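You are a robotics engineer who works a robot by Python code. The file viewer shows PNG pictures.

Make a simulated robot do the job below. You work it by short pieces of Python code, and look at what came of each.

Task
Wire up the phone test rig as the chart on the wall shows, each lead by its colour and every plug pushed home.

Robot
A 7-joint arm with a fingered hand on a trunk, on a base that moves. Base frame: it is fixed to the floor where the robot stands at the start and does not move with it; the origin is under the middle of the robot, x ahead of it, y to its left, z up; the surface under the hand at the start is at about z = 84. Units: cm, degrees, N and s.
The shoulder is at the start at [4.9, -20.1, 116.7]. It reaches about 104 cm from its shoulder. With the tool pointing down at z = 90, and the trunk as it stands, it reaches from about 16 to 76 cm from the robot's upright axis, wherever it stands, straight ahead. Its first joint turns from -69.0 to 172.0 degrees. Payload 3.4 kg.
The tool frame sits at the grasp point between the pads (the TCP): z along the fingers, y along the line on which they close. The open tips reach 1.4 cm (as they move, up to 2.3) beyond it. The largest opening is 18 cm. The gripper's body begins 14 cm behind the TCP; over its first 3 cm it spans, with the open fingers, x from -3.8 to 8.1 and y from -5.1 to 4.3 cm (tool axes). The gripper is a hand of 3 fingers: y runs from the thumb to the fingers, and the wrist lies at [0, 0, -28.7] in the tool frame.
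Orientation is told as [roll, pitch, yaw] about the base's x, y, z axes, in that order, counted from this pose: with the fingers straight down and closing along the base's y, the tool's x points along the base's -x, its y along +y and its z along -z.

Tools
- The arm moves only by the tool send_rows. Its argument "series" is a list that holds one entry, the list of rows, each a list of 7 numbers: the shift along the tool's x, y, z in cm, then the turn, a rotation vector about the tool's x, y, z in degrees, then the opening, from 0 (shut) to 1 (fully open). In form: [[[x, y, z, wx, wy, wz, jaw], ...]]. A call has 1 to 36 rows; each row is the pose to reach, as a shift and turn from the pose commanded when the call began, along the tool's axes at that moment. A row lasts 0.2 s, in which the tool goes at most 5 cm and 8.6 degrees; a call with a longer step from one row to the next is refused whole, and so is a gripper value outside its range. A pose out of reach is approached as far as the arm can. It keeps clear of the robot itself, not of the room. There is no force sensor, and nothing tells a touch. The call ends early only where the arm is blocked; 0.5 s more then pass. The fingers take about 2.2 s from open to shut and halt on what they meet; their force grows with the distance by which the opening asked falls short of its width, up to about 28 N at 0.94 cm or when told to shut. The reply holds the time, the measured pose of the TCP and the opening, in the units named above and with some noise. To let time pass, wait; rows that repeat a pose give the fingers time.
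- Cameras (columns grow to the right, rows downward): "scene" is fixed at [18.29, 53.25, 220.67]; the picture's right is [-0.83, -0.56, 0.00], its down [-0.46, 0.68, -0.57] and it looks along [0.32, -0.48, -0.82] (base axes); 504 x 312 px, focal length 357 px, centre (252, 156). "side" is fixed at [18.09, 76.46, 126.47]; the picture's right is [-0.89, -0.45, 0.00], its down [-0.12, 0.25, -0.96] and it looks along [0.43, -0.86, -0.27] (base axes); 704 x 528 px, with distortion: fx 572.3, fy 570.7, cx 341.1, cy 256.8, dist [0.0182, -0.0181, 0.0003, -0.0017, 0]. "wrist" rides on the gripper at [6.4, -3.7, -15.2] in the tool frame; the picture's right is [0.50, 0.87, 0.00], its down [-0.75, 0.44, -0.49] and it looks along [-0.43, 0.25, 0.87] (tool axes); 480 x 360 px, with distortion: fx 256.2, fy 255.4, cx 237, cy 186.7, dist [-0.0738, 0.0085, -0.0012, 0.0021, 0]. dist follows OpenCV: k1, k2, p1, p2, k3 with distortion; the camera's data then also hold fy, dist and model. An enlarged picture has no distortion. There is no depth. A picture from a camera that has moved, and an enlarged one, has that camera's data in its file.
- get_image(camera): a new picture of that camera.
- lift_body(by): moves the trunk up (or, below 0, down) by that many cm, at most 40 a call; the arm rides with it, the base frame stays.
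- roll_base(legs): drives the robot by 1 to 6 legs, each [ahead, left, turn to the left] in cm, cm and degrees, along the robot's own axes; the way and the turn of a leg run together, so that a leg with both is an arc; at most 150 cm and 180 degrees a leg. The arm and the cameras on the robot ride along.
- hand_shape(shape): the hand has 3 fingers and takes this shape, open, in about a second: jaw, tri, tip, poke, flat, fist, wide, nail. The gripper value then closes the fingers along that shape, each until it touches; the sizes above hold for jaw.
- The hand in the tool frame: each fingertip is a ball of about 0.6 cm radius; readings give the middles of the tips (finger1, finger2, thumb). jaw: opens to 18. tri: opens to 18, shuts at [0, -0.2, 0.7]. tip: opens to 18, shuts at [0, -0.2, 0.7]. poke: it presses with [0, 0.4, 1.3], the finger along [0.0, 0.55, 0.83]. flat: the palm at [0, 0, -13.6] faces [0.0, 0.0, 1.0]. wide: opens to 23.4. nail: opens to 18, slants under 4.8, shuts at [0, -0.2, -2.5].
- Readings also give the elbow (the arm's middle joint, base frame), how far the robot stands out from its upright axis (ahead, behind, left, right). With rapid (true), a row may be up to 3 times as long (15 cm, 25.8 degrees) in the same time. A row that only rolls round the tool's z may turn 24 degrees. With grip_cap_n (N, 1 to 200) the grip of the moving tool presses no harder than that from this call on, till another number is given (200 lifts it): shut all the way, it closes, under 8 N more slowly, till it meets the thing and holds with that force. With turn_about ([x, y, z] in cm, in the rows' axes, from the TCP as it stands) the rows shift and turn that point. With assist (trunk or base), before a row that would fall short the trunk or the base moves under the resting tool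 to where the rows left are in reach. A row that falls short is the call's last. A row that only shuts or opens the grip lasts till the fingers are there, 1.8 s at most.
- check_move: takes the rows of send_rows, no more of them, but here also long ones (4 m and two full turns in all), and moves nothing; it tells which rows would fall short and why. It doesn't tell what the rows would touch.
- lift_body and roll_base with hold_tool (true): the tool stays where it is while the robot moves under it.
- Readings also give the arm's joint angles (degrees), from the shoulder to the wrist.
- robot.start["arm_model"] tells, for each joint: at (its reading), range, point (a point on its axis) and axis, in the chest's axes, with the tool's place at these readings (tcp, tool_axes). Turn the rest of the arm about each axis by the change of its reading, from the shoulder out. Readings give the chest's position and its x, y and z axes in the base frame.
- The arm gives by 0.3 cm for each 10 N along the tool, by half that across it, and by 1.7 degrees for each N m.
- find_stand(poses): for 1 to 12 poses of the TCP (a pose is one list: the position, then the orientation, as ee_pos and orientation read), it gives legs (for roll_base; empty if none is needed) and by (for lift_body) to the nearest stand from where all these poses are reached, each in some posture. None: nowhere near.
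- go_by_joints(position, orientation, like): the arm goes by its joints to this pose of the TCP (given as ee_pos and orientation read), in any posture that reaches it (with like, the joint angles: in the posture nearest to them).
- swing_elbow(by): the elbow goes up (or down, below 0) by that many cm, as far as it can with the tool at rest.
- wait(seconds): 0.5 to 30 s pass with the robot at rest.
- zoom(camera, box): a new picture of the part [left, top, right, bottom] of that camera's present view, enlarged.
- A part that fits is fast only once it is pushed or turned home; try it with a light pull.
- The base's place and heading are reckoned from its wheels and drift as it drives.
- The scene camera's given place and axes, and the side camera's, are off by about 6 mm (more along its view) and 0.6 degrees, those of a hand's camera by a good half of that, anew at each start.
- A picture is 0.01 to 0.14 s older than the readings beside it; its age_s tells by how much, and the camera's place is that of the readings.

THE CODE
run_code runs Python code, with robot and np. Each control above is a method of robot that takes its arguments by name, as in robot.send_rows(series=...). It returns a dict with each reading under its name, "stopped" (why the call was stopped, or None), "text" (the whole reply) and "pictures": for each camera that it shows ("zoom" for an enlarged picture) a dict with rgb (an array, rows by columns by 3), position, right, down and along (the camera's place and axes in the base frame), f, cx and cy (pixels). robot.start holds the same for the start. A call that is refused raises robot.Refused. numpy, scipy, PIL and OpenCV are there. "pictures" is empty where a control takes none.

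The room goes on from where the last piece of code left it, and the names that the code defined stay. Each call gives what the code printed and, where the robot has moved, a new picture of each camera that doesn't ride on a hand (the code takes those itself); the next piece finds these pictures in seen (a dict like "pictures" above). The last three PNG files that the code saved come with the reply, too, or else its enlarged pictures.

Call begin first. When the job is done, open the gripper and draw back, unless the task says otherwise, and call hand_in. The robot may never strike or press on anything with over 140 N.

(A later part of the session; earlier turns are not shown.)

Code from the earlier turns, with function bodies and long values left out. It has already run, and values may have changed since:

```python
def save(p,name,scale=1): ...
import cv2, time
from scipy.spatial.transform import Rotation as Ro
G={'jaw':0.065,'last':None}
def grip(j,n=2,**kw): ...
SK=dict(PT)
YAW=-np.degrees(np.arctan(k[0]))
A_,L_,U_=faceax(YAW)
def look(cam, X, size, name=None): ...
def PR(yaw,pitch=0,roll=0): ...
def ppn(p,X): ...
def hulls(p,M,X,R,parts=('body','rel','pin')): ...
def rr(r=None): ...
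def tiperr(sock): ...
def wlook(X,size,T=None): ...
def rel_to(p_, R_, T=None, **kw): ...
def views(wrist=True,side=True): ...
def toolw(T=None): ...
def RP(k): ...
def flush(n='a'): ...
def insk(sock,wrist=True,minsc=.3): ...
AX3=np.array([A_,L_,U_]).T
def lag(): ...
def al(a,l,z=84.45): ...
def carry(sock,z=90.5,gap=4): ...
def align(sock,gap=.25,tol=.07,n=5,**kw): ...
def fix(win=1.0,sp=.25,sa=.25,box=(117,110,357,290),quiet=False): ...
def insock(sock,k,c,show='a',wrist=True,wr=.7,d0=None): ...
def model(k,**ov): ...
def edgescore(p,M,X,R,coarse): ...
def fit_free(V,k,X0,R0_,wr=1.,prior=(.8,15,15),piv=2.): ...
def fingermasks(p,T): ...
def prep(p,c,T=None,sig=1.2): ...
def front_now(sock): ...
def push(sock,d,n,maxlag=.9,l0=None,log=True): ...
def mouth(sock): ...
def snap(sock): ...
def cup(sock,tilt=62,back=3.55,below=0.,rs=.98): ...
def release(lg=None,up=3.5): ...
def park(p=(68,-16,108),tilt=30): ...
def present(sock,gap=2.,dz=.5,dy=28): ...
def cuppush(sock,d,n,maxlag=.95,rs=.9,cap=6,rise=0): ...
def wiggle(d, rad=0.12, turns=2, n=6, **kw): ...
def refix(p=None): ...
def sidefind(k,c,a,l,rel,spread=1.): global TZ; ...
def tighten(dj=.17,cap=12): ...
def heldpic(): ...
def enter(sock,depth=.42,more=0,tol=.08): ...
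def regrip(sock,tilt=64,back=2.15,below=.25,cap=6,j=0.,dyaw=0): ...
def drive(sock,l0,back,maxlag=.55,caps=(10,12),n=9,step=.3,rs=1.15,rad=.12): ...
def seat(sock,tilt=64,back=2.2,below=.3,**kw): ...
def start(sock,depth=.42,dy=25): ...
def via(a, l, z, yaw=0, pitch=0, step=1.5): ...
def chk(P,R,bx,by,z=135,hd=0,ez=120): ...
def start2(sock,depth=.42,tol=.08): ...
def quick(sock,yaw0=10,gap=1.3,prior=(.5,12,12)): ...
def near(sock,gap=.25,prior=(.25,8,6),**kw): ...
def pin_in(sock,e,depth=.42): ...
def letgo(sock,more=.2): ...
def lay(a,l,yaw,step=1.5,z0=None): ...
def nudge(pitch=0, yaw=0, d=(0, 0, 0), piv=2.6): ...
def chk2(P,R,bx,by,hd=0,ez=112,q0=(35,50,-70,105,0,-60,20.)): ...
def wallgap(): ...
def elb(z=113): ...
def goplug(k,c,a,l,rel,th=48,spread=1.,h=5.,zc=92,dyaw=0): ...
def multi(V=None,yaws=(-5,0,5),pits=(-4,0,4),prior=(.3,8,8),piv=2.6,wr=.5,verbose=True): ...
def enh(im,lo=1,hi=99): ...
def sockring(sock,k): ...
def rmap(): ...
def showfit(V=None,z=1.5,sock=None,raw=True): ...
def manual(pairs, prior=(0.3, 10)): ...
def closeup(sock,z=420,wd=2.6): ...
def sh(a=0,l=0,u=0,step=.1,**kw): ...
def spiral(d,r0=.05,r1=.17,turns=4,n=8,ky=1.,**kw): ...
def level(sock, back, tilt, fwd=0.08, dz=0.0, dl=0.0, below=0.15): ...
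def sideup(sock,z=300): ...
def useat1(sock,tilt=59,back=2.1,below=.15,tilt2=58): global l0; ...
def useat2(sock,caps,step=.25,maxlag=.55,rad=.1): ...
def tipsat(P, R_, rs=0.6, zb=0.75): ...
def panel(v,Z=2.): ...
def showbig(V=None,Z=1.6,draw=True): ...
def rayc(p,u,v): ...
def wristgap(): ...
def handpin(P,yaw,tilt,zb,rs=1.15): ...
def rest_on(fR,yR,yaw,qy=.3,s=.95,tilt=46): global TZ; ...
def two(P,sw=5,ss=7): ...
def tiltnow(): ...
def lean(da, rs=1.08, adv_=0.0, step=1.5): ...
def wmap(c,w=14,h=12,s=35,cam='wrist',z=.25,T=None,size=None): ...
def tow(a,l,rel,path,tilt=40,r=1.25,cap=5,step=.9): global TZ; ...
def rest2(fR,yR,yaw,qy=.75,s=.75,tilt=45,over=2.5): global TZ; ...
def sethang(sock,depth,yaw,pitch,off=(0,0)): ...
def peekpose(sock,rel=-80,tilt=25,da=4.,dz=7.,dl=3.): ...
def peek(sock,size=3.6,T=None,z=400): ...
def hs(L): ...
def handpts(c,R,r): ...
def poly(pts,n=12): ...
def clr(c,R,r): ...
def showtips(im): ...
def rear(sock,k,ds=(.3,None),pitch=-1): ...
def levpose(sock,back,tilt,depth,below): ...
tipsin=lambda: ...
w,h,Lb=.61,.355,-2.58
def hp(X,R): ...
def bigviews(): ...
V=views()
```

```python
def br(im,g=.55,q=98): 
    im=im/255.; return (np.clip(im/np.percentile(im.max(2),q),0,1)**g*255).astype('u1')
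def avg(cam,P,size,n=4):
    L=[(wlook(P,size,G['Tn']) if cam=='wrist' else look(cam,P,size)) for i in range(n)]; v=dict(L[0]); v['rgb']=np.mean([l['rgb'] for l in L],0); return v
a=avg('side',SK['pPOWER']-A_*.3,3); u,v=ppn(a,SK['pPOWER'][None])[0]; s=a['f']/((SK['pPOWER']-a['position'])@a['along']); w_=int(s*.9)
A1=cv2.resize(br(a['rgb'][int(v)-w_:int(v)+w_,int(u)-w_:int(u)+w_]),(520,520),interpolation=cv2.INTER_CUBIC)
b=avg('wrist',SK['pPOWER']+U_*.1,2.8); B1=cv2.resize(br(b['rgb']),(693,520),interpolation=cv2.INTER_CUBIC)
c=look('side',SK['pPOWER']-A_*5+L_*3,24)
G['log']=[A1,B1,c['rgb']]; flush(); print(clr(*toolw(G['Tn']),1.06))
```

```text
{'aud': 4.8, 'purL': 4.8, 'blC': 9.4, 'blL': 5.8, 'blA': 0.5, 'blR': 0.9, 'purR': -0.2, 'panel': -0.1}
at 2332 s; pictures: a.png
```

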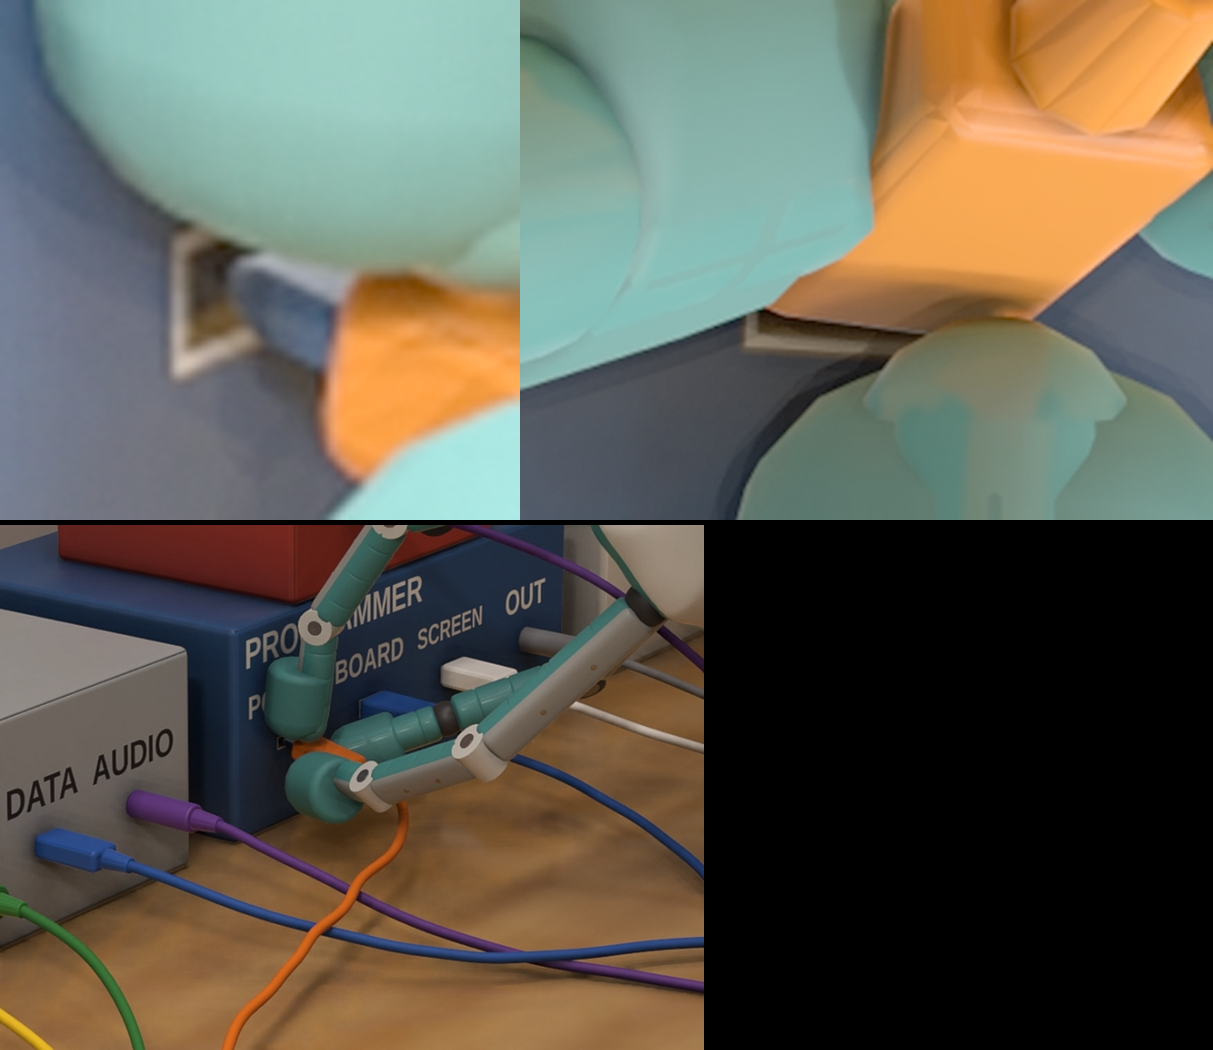

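```python
G['log']=[]
sh(-.2,0,0); sh(0,.27,-.03); G['log'].append(closeup('pPOWER',300,wd=4)); l0=lag(); print(rr())
sh(.18,0,0); G['log'].append(closeup('pPOWER',300,wd=4)); print(lag()-l0,rr())
flush()
```

```text
[1.18 1.03 1.07]
[0.02 0.07 0.07] [1.28 1.03 1.07]
at 2335 s; pictures: scene, side, a.png
```

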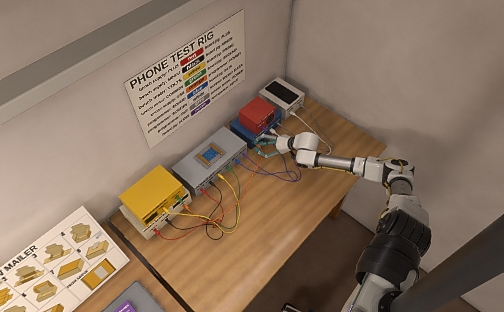

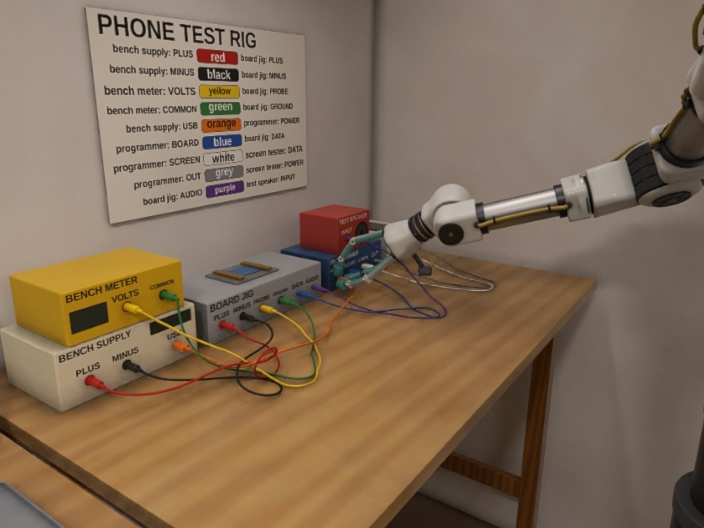

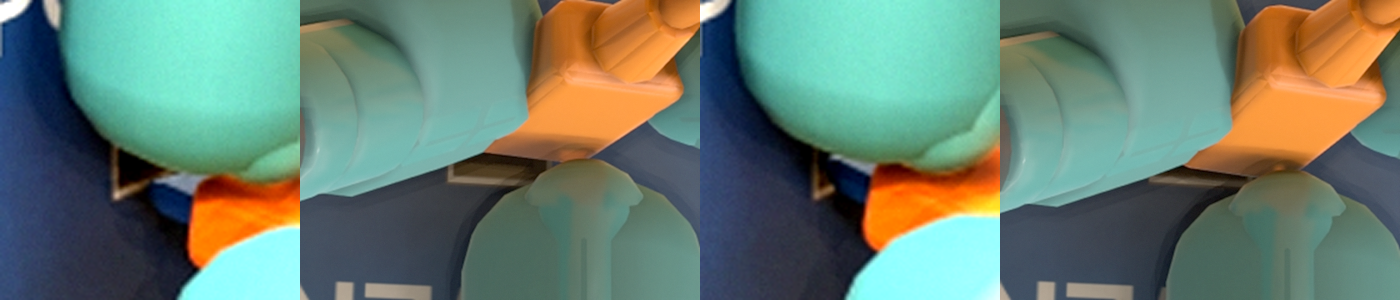

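```python
def tipv(sock='pPOWER',z=400,n=3,wd=3.4):
    G['Tn']=fix(quiet=True)[0]
    a=avg('side',SK[sock]-A_*.3,3,n); u,v=ppn(a,SK[sock][None])[0]; s=a['f']/((SK[sock]-a['position'])@a['along']); w_=int(s*.9)
    A1=cv2.resize(br(a['rgb'][int(v)-w_:int(v)+w_,int(u)-w_:int(u)+w_]),(z,z),interpolation=cv2.INTER_CUBIC)
    b=avg('wrist',SK[sock]+U_*.0,wd,1); return np.hstack([A1,cv2.resize(br(b['rgb']),(z*4//3,z),interpolation=cv2.INTER_CUBIC)])
G['log']=[tipv(z=520)]; flush()
```

```text
at 2335 s; pictures: a.png
```

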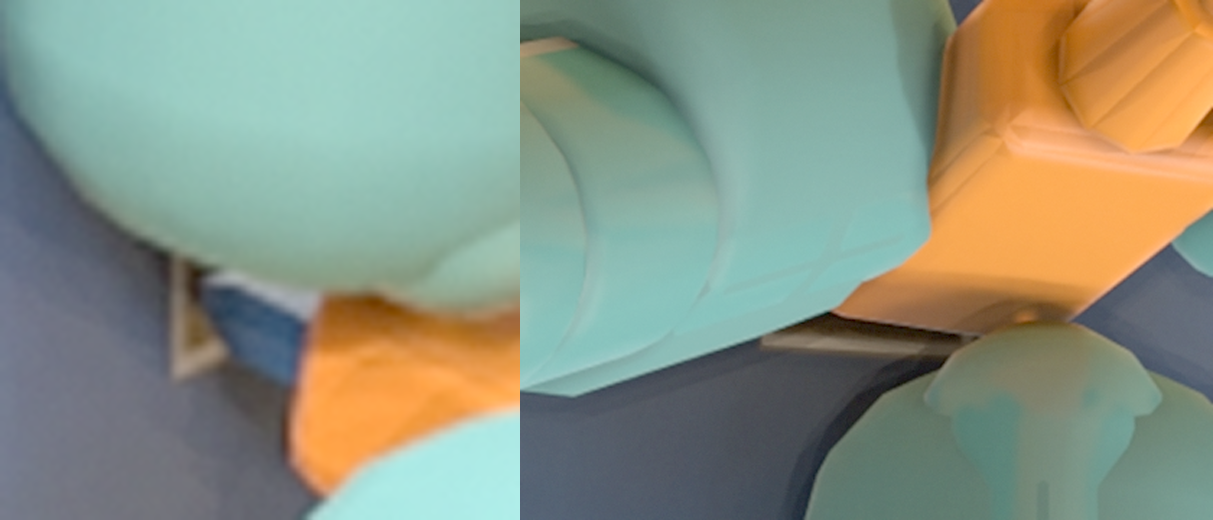

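```python
G['log']=[]
sh(0,.03,.03); wiggle(.15,rad=.07,turns=2); G['log'].append(tipv(z=340)); print(lag()-l0,rr()); flush()
```

```text
[0.04 0.09 0.07] [1.28 1.03 1.07]
at 2338 s; pictures: scene, side, a.png
```

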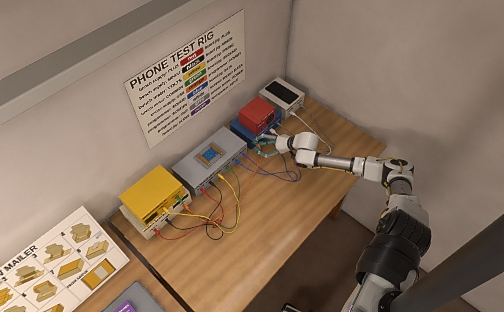

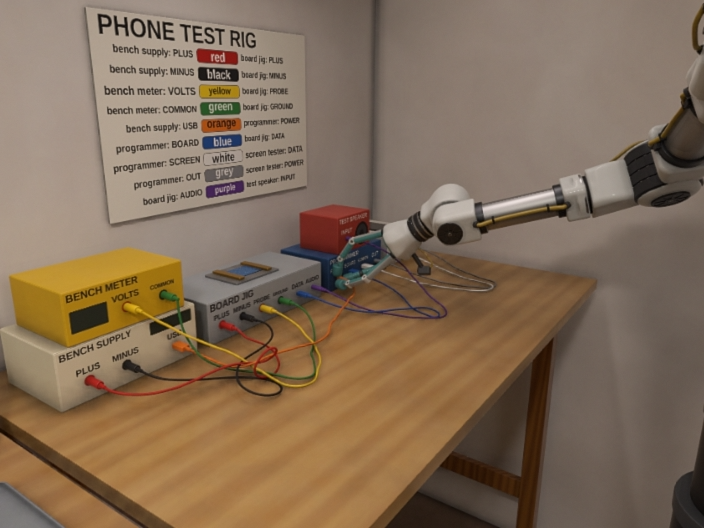

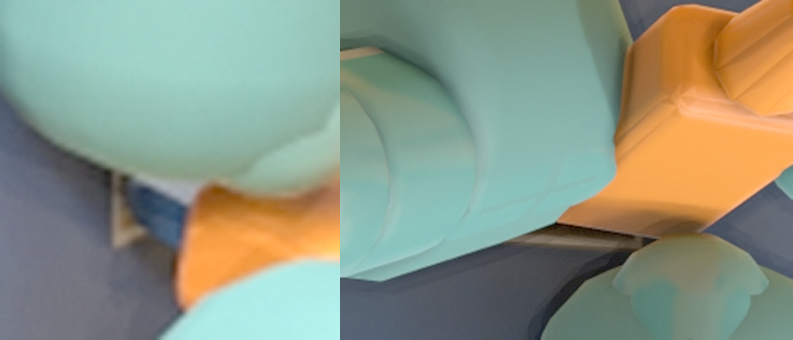

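```python
print(G['last']['fingertips'],G['last']['gripper_width'],G['jaw'])
c_,R_=toolw(G['Tn']); tw=c_+np.array(G['last']['fingertips'])@R_.T; print((tw-SK['pPOWER'])@AX3, clr(c_,R_,1.06))
out=[]
for v in (wlook(tw.mean(0),5.5,G['Tn']),look('side',tw.mean(0),6)):
    im=br(v['rgb'],.7).copy()
    for P in tw:
        u=ppn(v,P[None])[0]; s=v['f']/((P-v['position'])@v['along']); cv2.circle(im,tuple((u*16).astype(int)),int(.6*s*16),(255,255,0),1,cv2.LINE_AA,4)
    out.append(cv2.resize(im,(747,560),interpolation=cv2.INTER_CUBIC))
save(np.hstack(out),'a.png')
```

```text
[[1.04, 0.74, 0.75], [-0.9, 0.51, 0.7], [0.01, -1.07, 0.69]] 1.16 0.07111111111111111
[[-2.26  1.76 -0.38]
 [-1.13  0.84  0.92]
 [-1.86 -0.28 -0.31]] {'aud': 4.4, 'purL': 4.4, 'blC': 9.1, 'blL': 5.7, 'blA': 0.7, 'blR': 1.2, 'purR': -0.5, 'panel': -0.2}
at 2338 s; pictures: a.png
```

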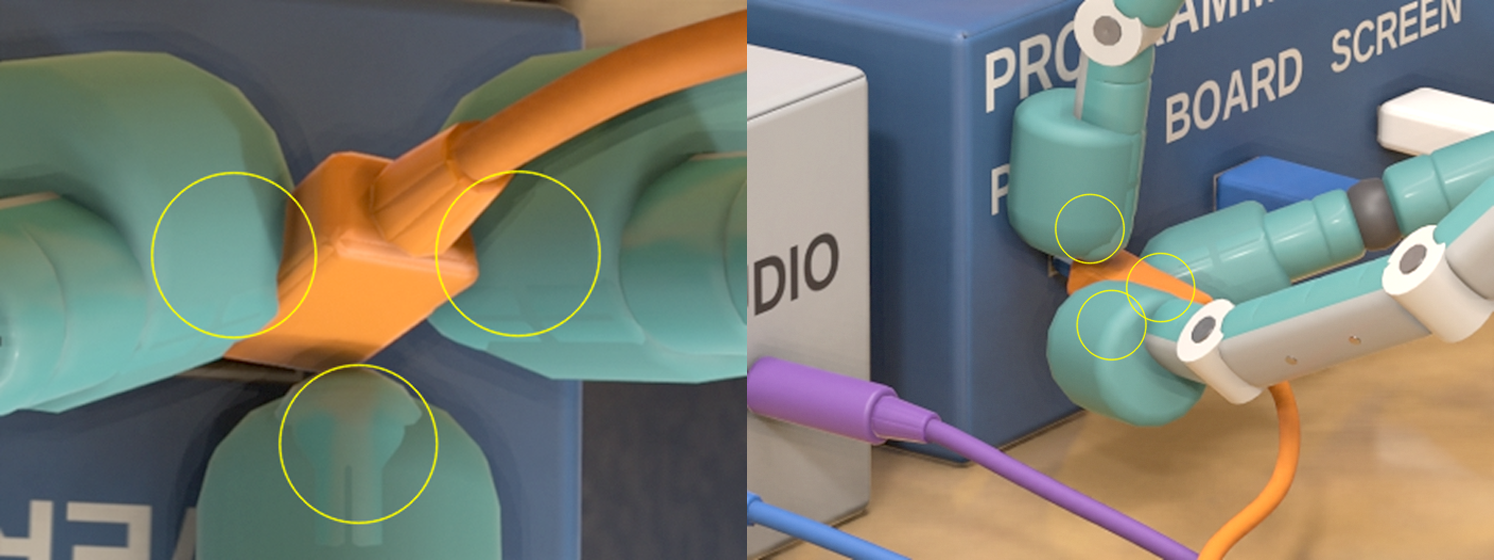

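```python
G['log']=[]
lean(7,rs=1.08,adv_=.02)
sh(.04,-.2,.1); G['log'].append(tipv(z=300,wd=4.5)); print(lag()-l0,rr(),tiltnow())
sh(.04,-.2,.1); G['log'].append(tipv(z=300,wd=4.5)); print(lag()-l0,rr())
flush()
```

```text
[0.05 0.23 0.03] [1.26 1.03 1.05] 59.22174819996087
[ 0.12  0.16 -0.01] [1.26 1.03 1.05]
at 2342 s; pictures: scene, side, a.png
```

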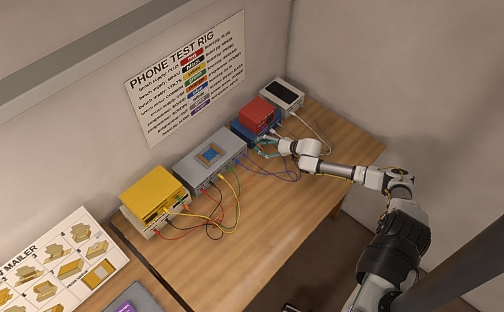

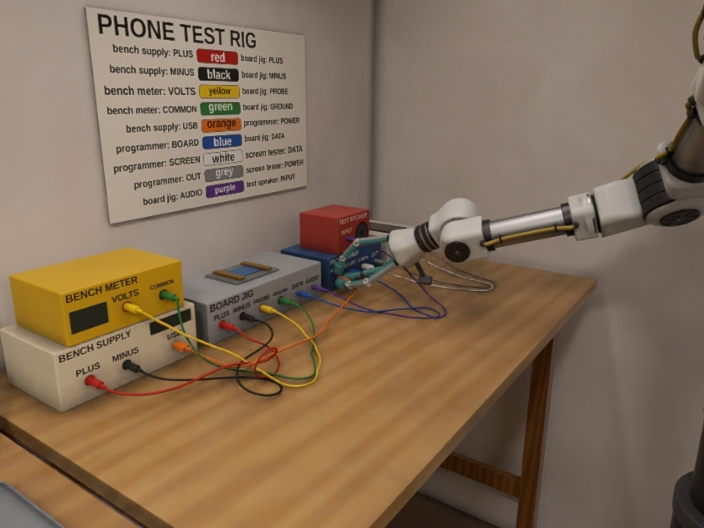

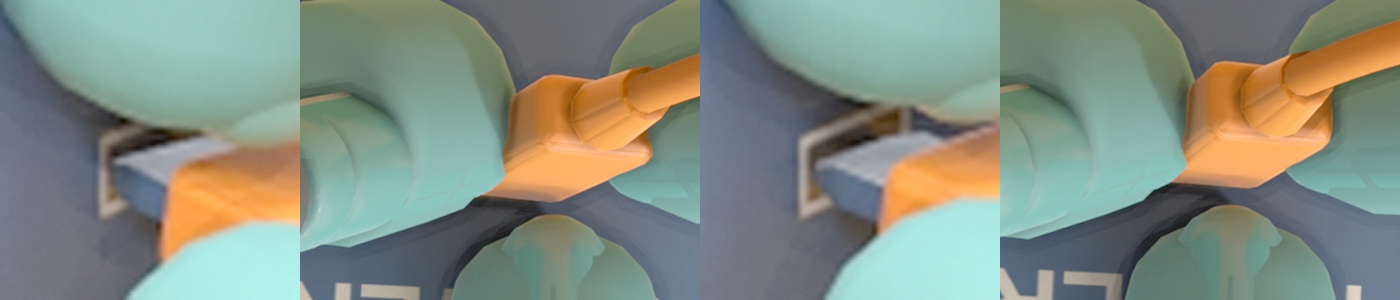

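```python
G['log']=[]
insk('pPOWER'); tipsin()
c_,R_=toolw(G['Tn']); tw=c_+np.array(G['last']['fingertips'])@R_.T; print((tw-SK['pPOWER'])@AX3, clr(c_,R_,1.06),'cam',c_+R_@np.array([6.4,-3.7,-15.2]))
V=views(); G['V']=V; G['log']=[showfit(z=1.7,sock='pPOWER')]; save(G['log'][0],'a.png')
```

```text
pPOWER gap 0.71 (depth -0.05) yaw -3.9 pitch 5.3 roll 3.0 off [ 0.02 -0.03] [0.43, 0.23] [0.66, 0.33]
[[-1.51, 1.23, -0.08], [-0.31, 0.47, 1.25], [-0.9, -0.74, 0.08]]
[[-2.12  1.4  -0.25]
 [-1.11  0.51  1.14]
 [-1.65 -0.61 -0.14]] {'aud': 4.7, 'purL': 4.7, 'blC': 9.4, 'blL': 4.5, 'blA': 0.4, 'blR': 0.8, 'purR': -0.1, 'panel': -0.2} cam [ 55.03 -32.42  89.  ]
at 2342 s; pictures: a.png
```

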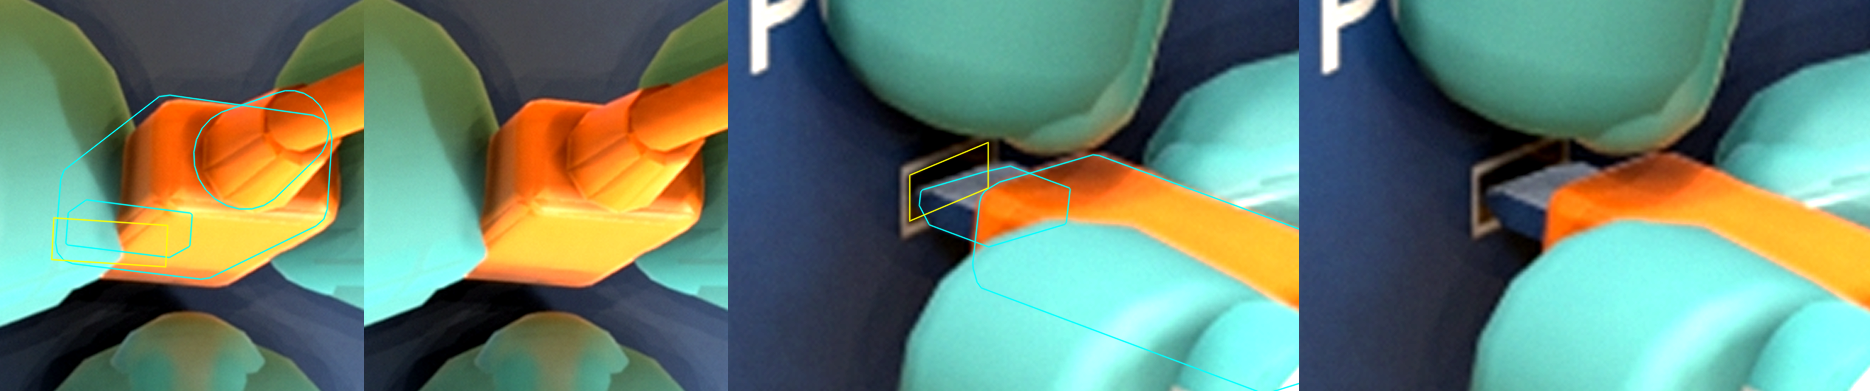

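```python
G['log']=[]; l0=lag()
sh(0,-.04,.08); wiggle(.14,rad=.05,turns=1,grip_cap_n=9); G['log'].append(tipv(z=300,wd=4.5)); print(lag()-l0,rr())
flush()
```

```text
[-0.15 -0.06  0.03] [1.26 1.03 1.05]
at 2345 s; pictures: scene, side, a.png
```

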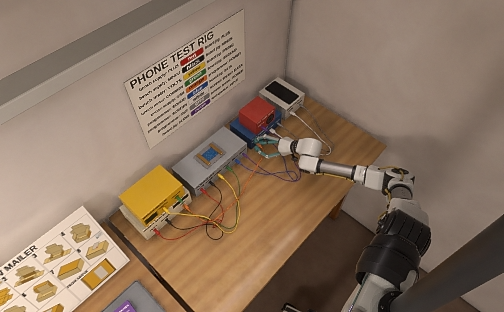

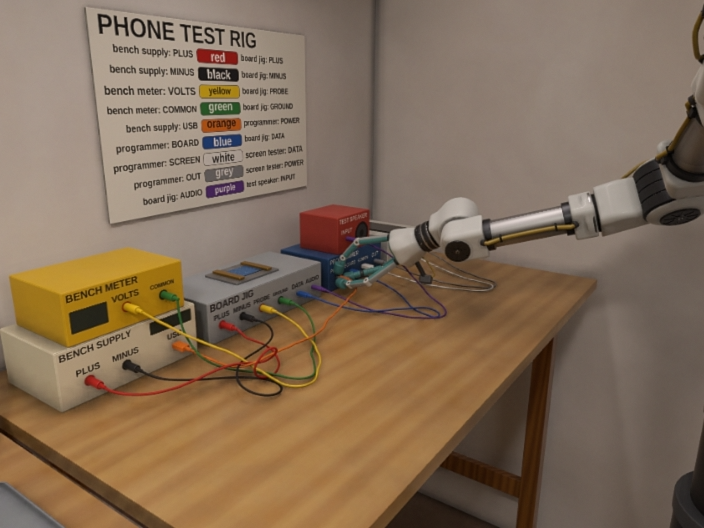

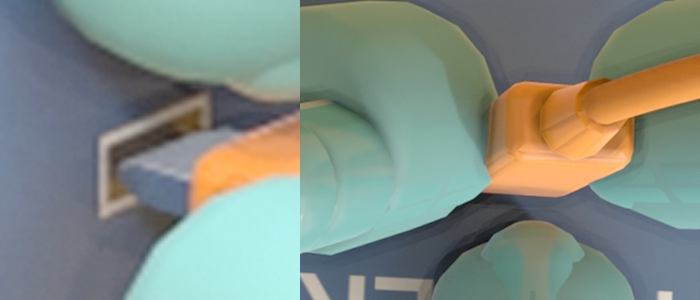

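```python
G['log']=[]
def tw_():
    c_,R_=toolw(G['Tn']); return ((c_+np.array(G['last']['fingertips'])@R_.T-SK['pPOWER'])@AX3).round(2).tolist()
print(tw_())
sh(.12,0,0); G['log'].append(tipv(z=300,wd=4.5)); print(lag()-l0,rr(),tw_())
flush()
```

```text
[[-2.13, 1.3, -0.14], [-1.12, 0.41, 1.26], [-1.66, -0.71, -0.02]]
[-0.23 -0.04 -0.02] [1.26 1.03 1.05] [[-2.09, 1.32, -0.19], [-1.07, 0.43, 1.21], [-1.62, -0.69, -0.07]]
at 2345 s; pictures: scene, side, a.png
```

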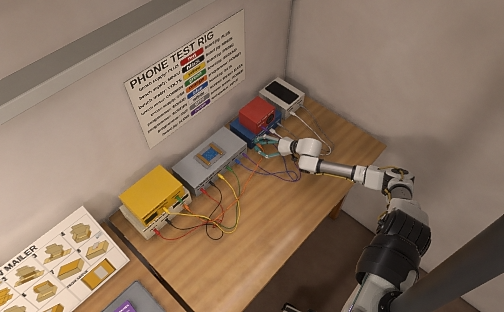

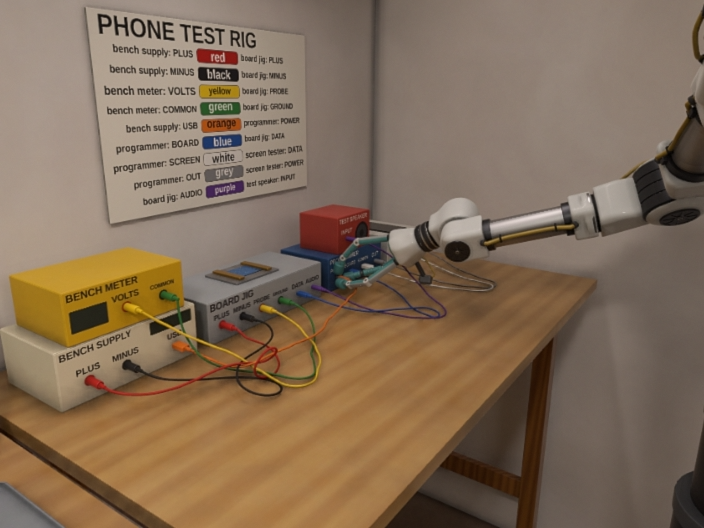

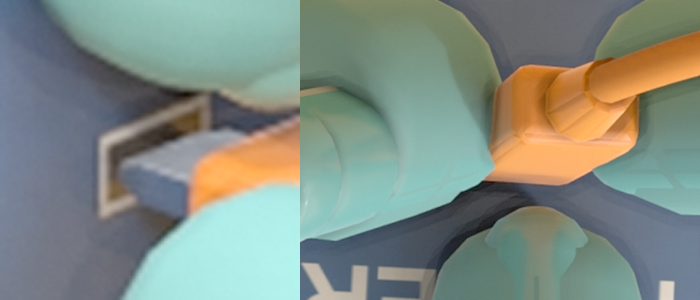

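```python
G['log']=[]
sh(-.28,0,0); G['log'].append(tipv(z=300,wd=4.5)); print(lag()-l0,rr(),tw_())
lean(6,rs=1.08); sh(0,.08,0); G['log'].append(tipv(z=300,wd=4.5)); print(lag()-l0,rr(),tw_(),tiltnow())
flush()
```

```text
[-0.04 -0.05 -0.02] [1.26 1.03 1.05] [[-2.18, 1.31, -0.19], [-1.17, 0.41, 1.2], [-1.71, -0.71, -0.08]]
[-0.12  0.01  0.03] [1.26 1.03 1.21] [[-2.25, 1.46, -0.17], [-1.4, 0.56, 1.33], [-1.8, -0.69, -0.11]] 65.11870900180851
at 2352 s; pictures: scene, side, a.png
```

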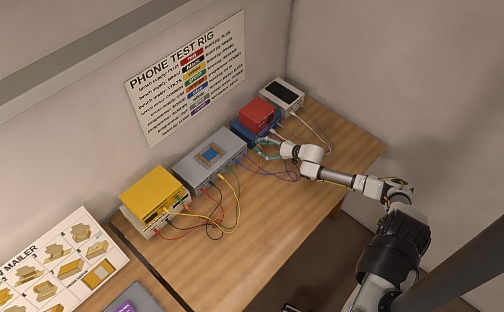

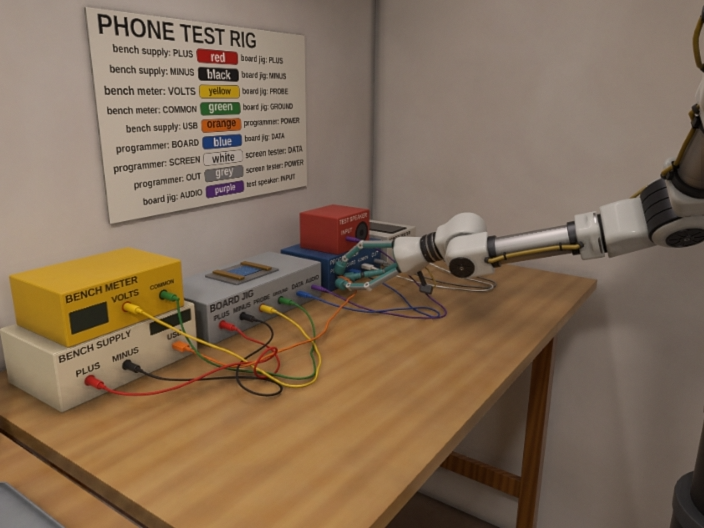

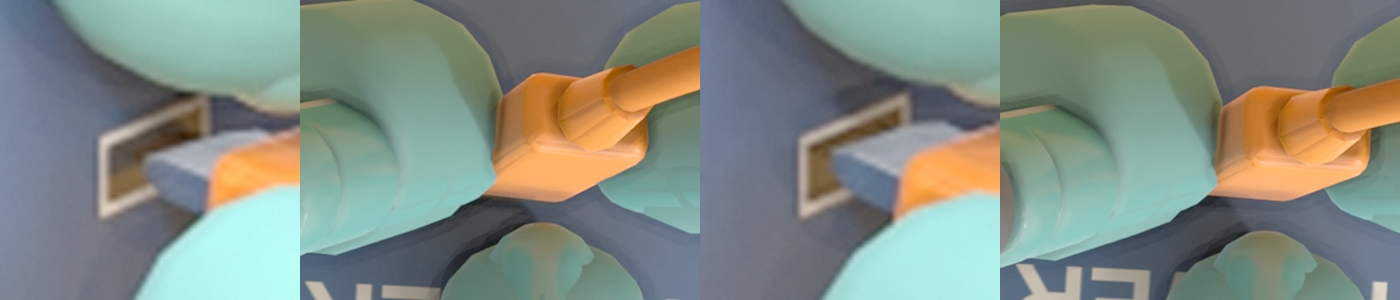

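```python
G['log']=[]; l0=lag()
sh(0,.07,-.04); sh(.2,0,0); G['log'].append(tipv(z=300,wd=4.5)); print(lag()-l0,rr(),tw_())
c=look('side',SK['pPOWER']-A_*3-L_*3,14); G['log'].append(cv2.resize(br(c['rgb'],.8),(600,450))); print(clr(*toolw(G['Tn']),1.15))
flush()
```

```text
[-0.01 -0.03 -0.04] [1.17 1.03 1.21] [[-1.98, 1.46, -0.17], [-1.2, 0.6, 1.24], [-1.62, -0.65, -0.2]]
{'aud': 4.6, 'purL': 4.5, 'blC': 9.3, 'blL': 3.4, 'blA': 0.4, 'blR': 0.6, 'purR': -0.3, 'panel': -0.0}
at 2358 s; pictures: scene, side, a.png
```

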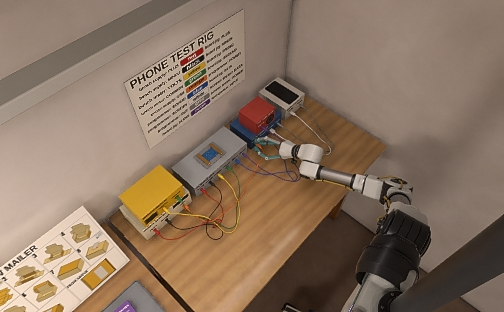

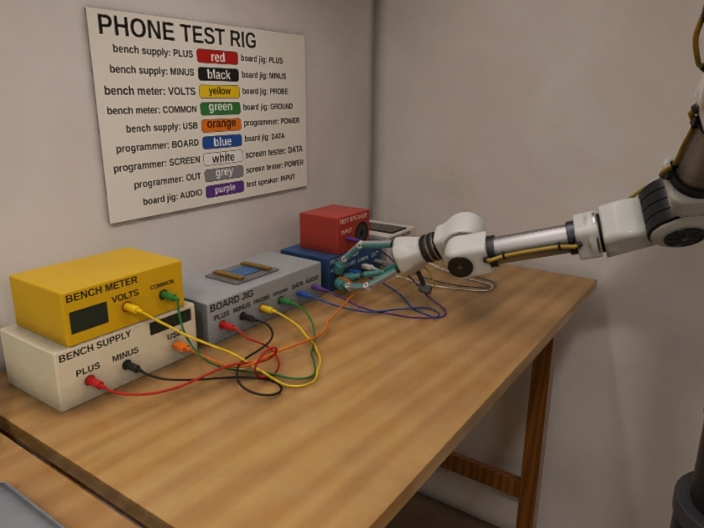

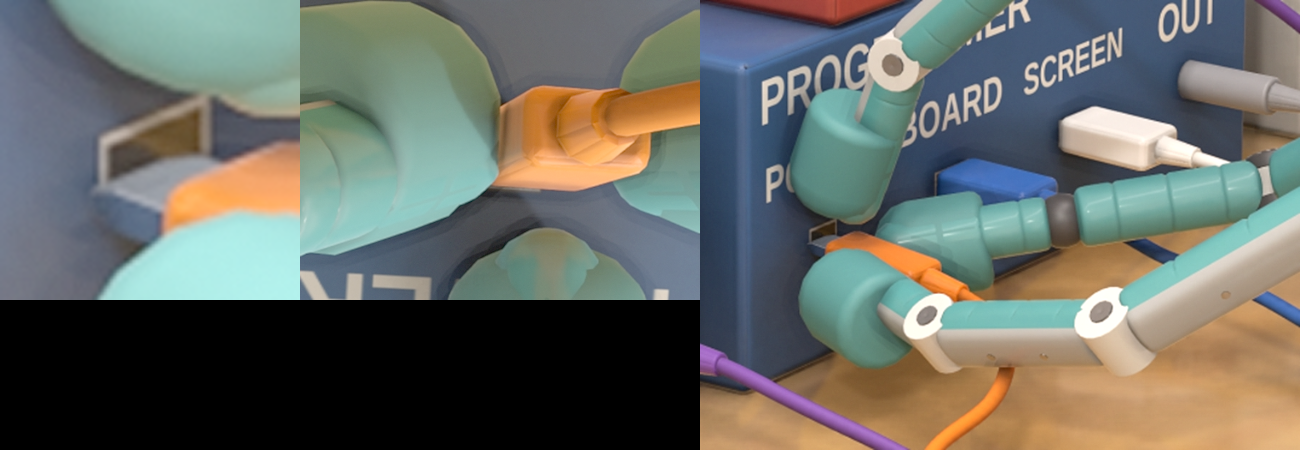

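```python
G['log']=[]
sh(-.3,0,0); sh(0,-.1,.1); G['log'].append(tipv(z=300,wd=4.5)); print(rr(),tw_(),G['last']['elbow'],G['last']['joint angles'])
grip(0.,3,grip_cap_n=8); G['log'].append(tipv(z=300,wd=4.5)); print(rr(),tw_())
flush()
```

```text
[1.17 1.03 1.27] [[-2.22, 1.26, -0.1], [-1.45, 0.4, 1.31], [-1.81, -0.92, -0.11]] [10.84, -26.24, 109.24] [1.6, 50.1, -16.6, 82.8, 27.7, -9.1, -40.5]
[1.12 0.39 1.15] [[-2.2, 1.33, 0.19], [-1.87, 0.3, 0.79], [-1.8, -0.77, -0.12]]
at 2362 s; pictures: scene, side, a.png
```

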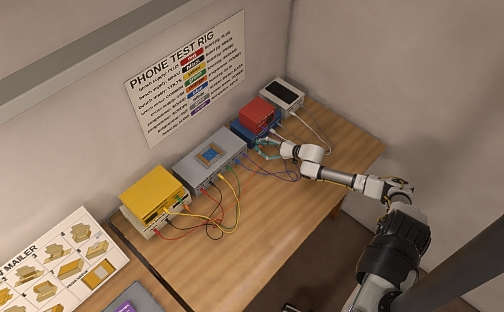

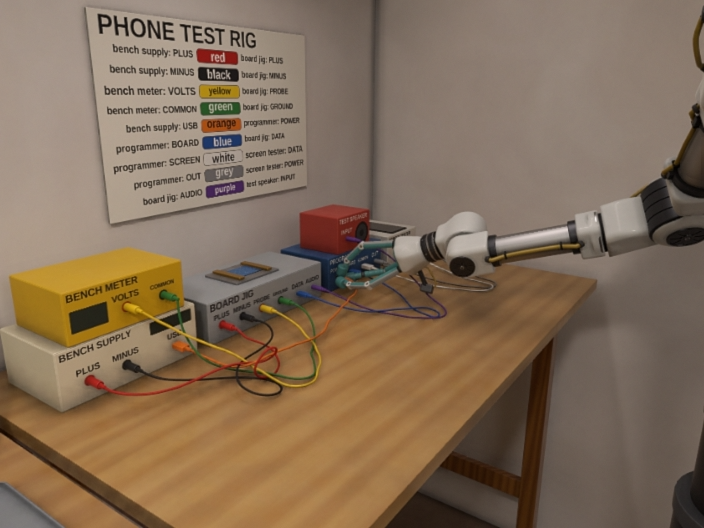

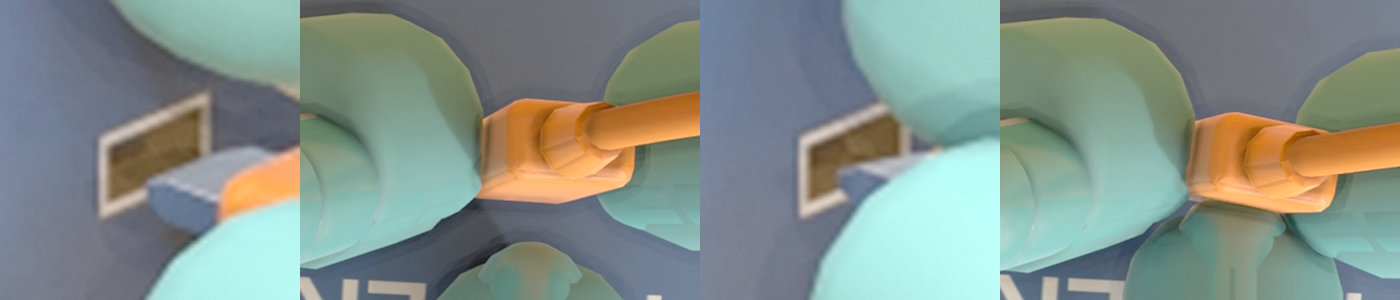

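```python
G['log']=[]
def turn(axis,deg,P):
    # turn the hand about a world axis through the world point P
    c_,R_=toolw(G['Tn']); D=Ro.from_rotvec(np.array(axis)*deg,degrees=True).as_matrix(); rel_to(P+D@(c_-P),D@R_,step=.1,astep=1)
turn(A_,-3.5,SK['pPOWER']); G['log'].append(tipv(z=300,wd=4.5)); print(rr(),tw_()); l0=lag()
flush()
```

```text
[1.12 0.39 1.15] [[-2.13, 1.31, 0.14], [-1.81, 0.32, 0.8], [-1.74, -0.81, -0.05]]
at 2363 s; pictures: scene, side, a.png
```

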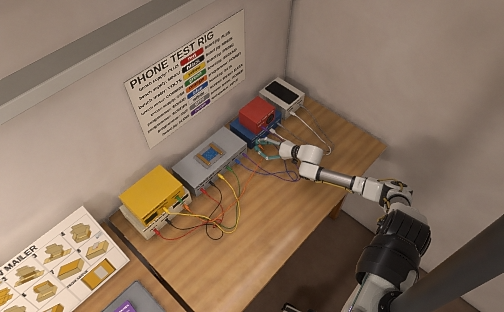

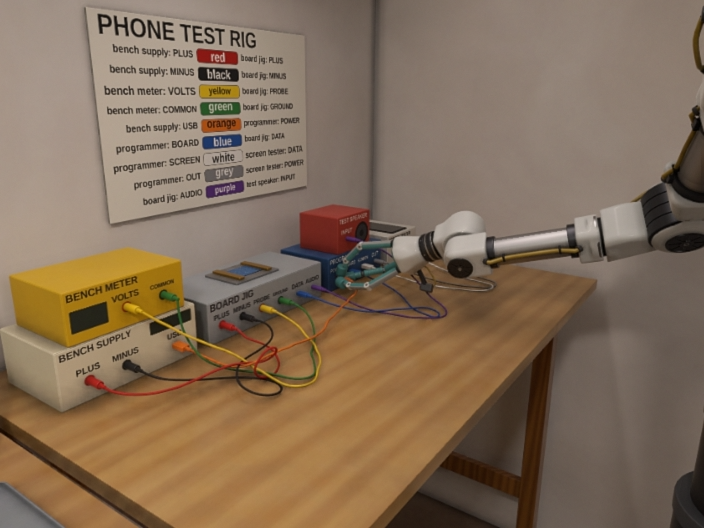

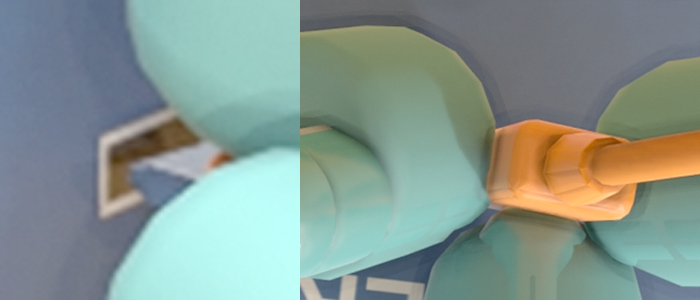

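```python
G['log']=[]
sh(.2,0,0); G['log'].append(tipv(z=300,wd=4.5)); print(lag()-l0,rr(),tw_())
flush()
```

```text
[-0.12  0.02 -0.01] [1.12 0.39 1.15] [[-2.06, 1.33, 0.13], [-1.73, 0.34, 0.79], [-1.66, -0.79, -0.06]]
at 2364 s; pictures: scene, side, a.png
```

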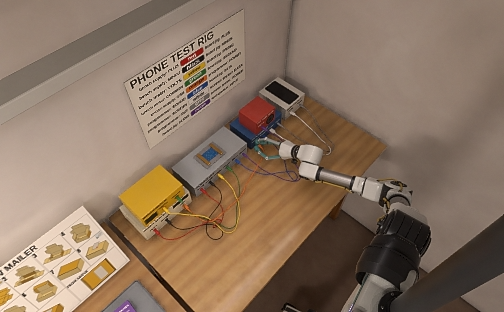

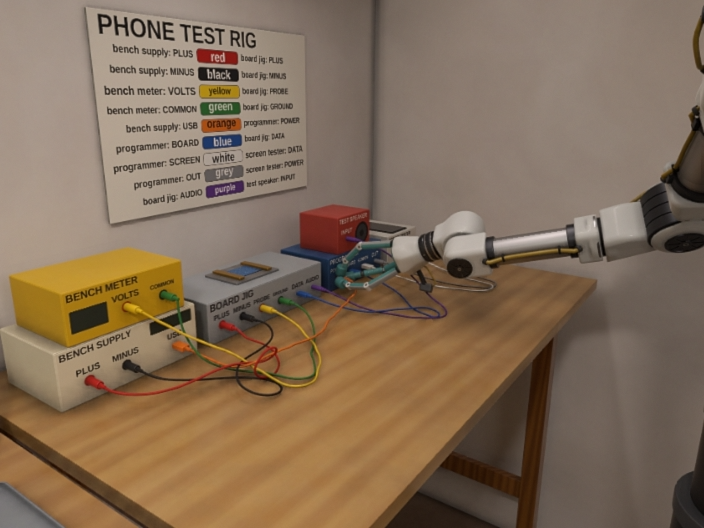

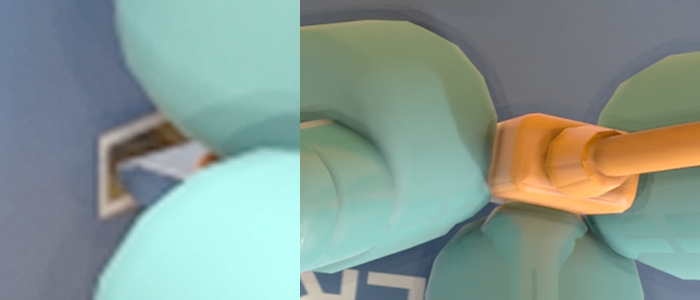

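```python
G['log']=[]
sh(0,.03,0); spiral(.15,r0=.04,r1=.09,turns=2,grip_cap_n=10); G['log'].append(tipv(z=300,wd=4.5)); print(lag()-l0,rr(),tw_())
flush()
```

```text
[-0.14  0.05  0.07] [1.12 0.39 0.97] [[-1.92, 1.39, 0.21], [-1.6, 0.4, 0.87], [-1.59, -0.59, 0.15]]
at 2368 s; pictures: scene, side, a.png
```

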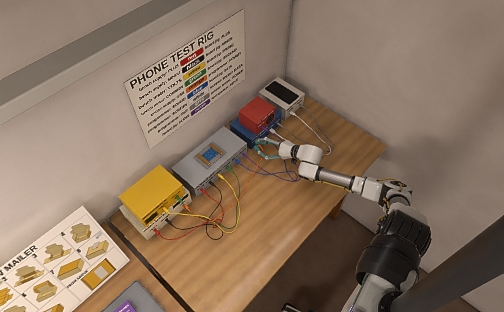

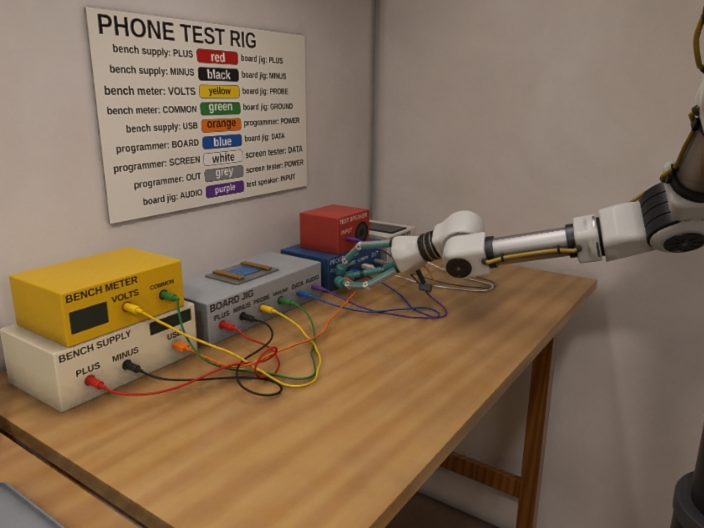

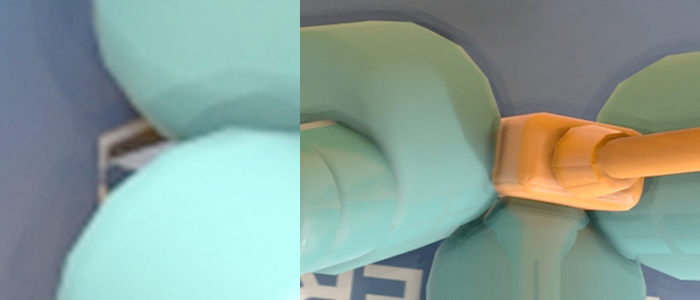

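```python
G['log']=[]
sh(0,-.03,-.1); wiggle(.2,rad=.06,turns=1,grip_cap_n=10); G['log'].append(tipv(z=300,wd=4.5)); print(lag()-l0,rr(),tw_())
G['log'].append(rear('pPOWER','C',(.15,.35),pitch=0))
flush()
```

```text
[-0.27  0.06  0.09] [1.1  0.26 0.97] [[-1.69, 1.4, 0.16], [-1.72, 0.43, 0.7], [-1.51, -0.6, 0.07]]
at 2371 s; pictures: scene, side, a.png
```

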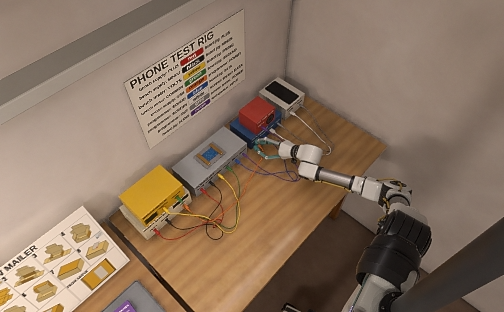

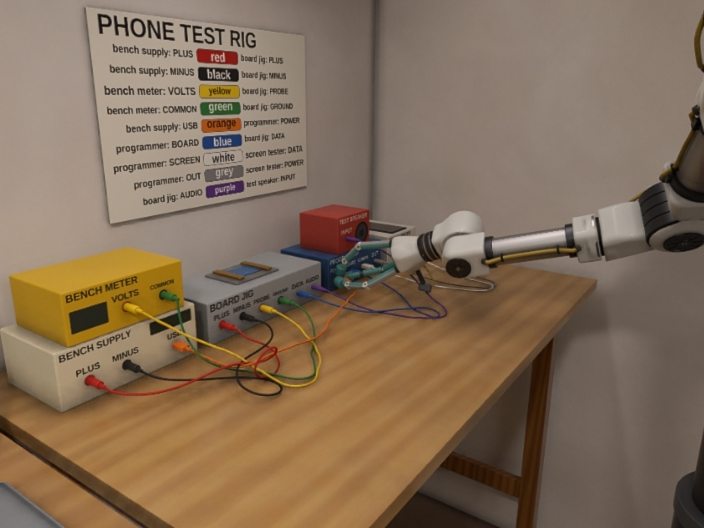

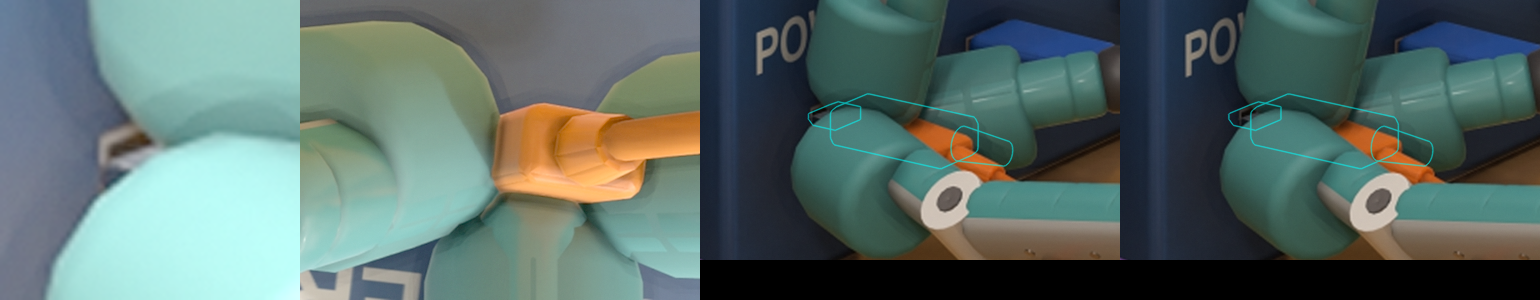

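```python
v=avg('side',SK['pPOWER']-A_*2,5,3); M=model('C'); o=[]
for d,yw,pt in((.2,-5,6),(.35,-5,6)):
    R=PR(YAW+yw,pt); X=SK['pPOWER']+R[:,0]*(d-.66)+L_*.03; im=br(v['rgb'],.7).copy()
    for H in hulls(v,M,X,R): cv2.polylines(im,[(np.asarray(H,float).reshape(-1,2)*16).astype('i4')],True,(0,255,255),1,cv2.LINE_AA,4)
    o.append(cv2.resize(im[150:400,170:560],None,fx=1.9,fy=1.9,interpolation=cv2.INTER_CUBIC))
save(np.hstack(o),'a.png')
```

```text
at 2371 s; pictures: a.png
```

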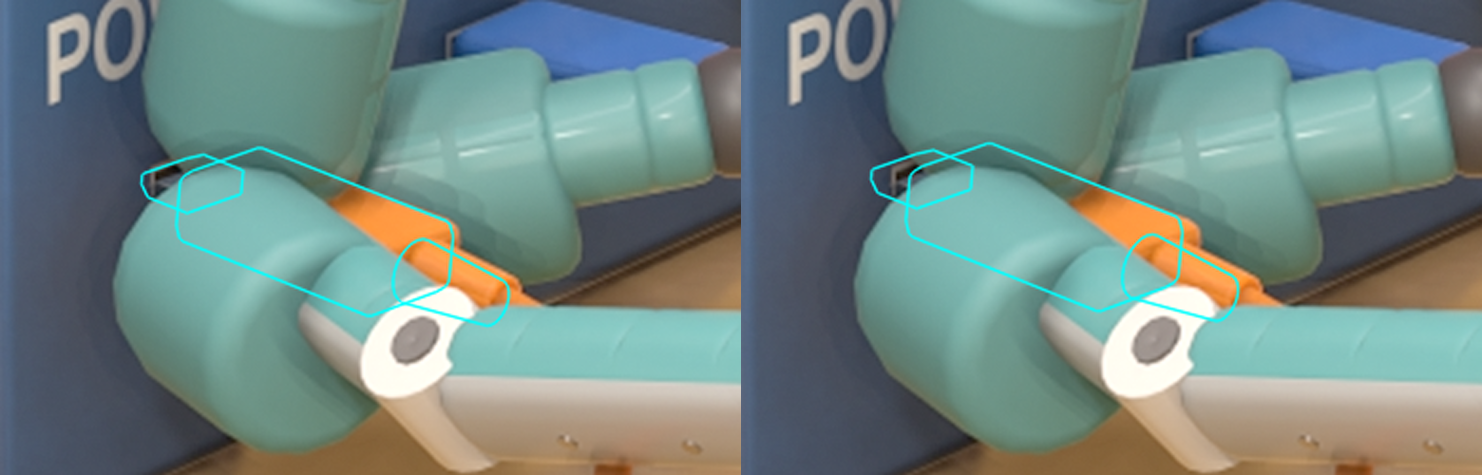

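```python
G['log']=[]
grip(.045,2,grip_cap_n=10); print(rr())
sh(0,-.22,.12); G['log'].append(tipv(z=300,wd=4.5)); print(lag()-l0,rr(),tw_())
def rearv(cands,sock='pPOWER',z=1.5):
    v=avg('side',SK[sock]-A_*2,5,2); M=model('C'); o=[]
    for d,yw,pt in cands:
        R=PR(YAW+yw,pt); X=SK[sock]+R[:,0]*(d-.66)+L_*.03; im=br(v['rgb'],.7).copy()
        for H in hulls(v,M,X,R): cv2.polylines(im,[(np.asarray(H,float).reshape(-1,2)*16).astype('i4')],True,(0,255,255),1,cv2.LINE_AA,4)
        o.append(cv2.resize(im[170:370,220:500],None,fx=z,fy=z,interpolation=cv2.INTER_CUBIC))
    return np.hstack(o)
G['log'].append(rearv([(.1,-2,2),(.3,-2,2)])); flush()
```

```text
[1.33 1.07 1.24]
[-0.04  0.09  0.04] [1.29 0.35 0.98] [[-1.56, 1.29, -0.07], [-1.34, 0.18, 0.83], [-1.32, -0.79, 0.08]]
at 2374 s; pictures: scene, side, a.png
```

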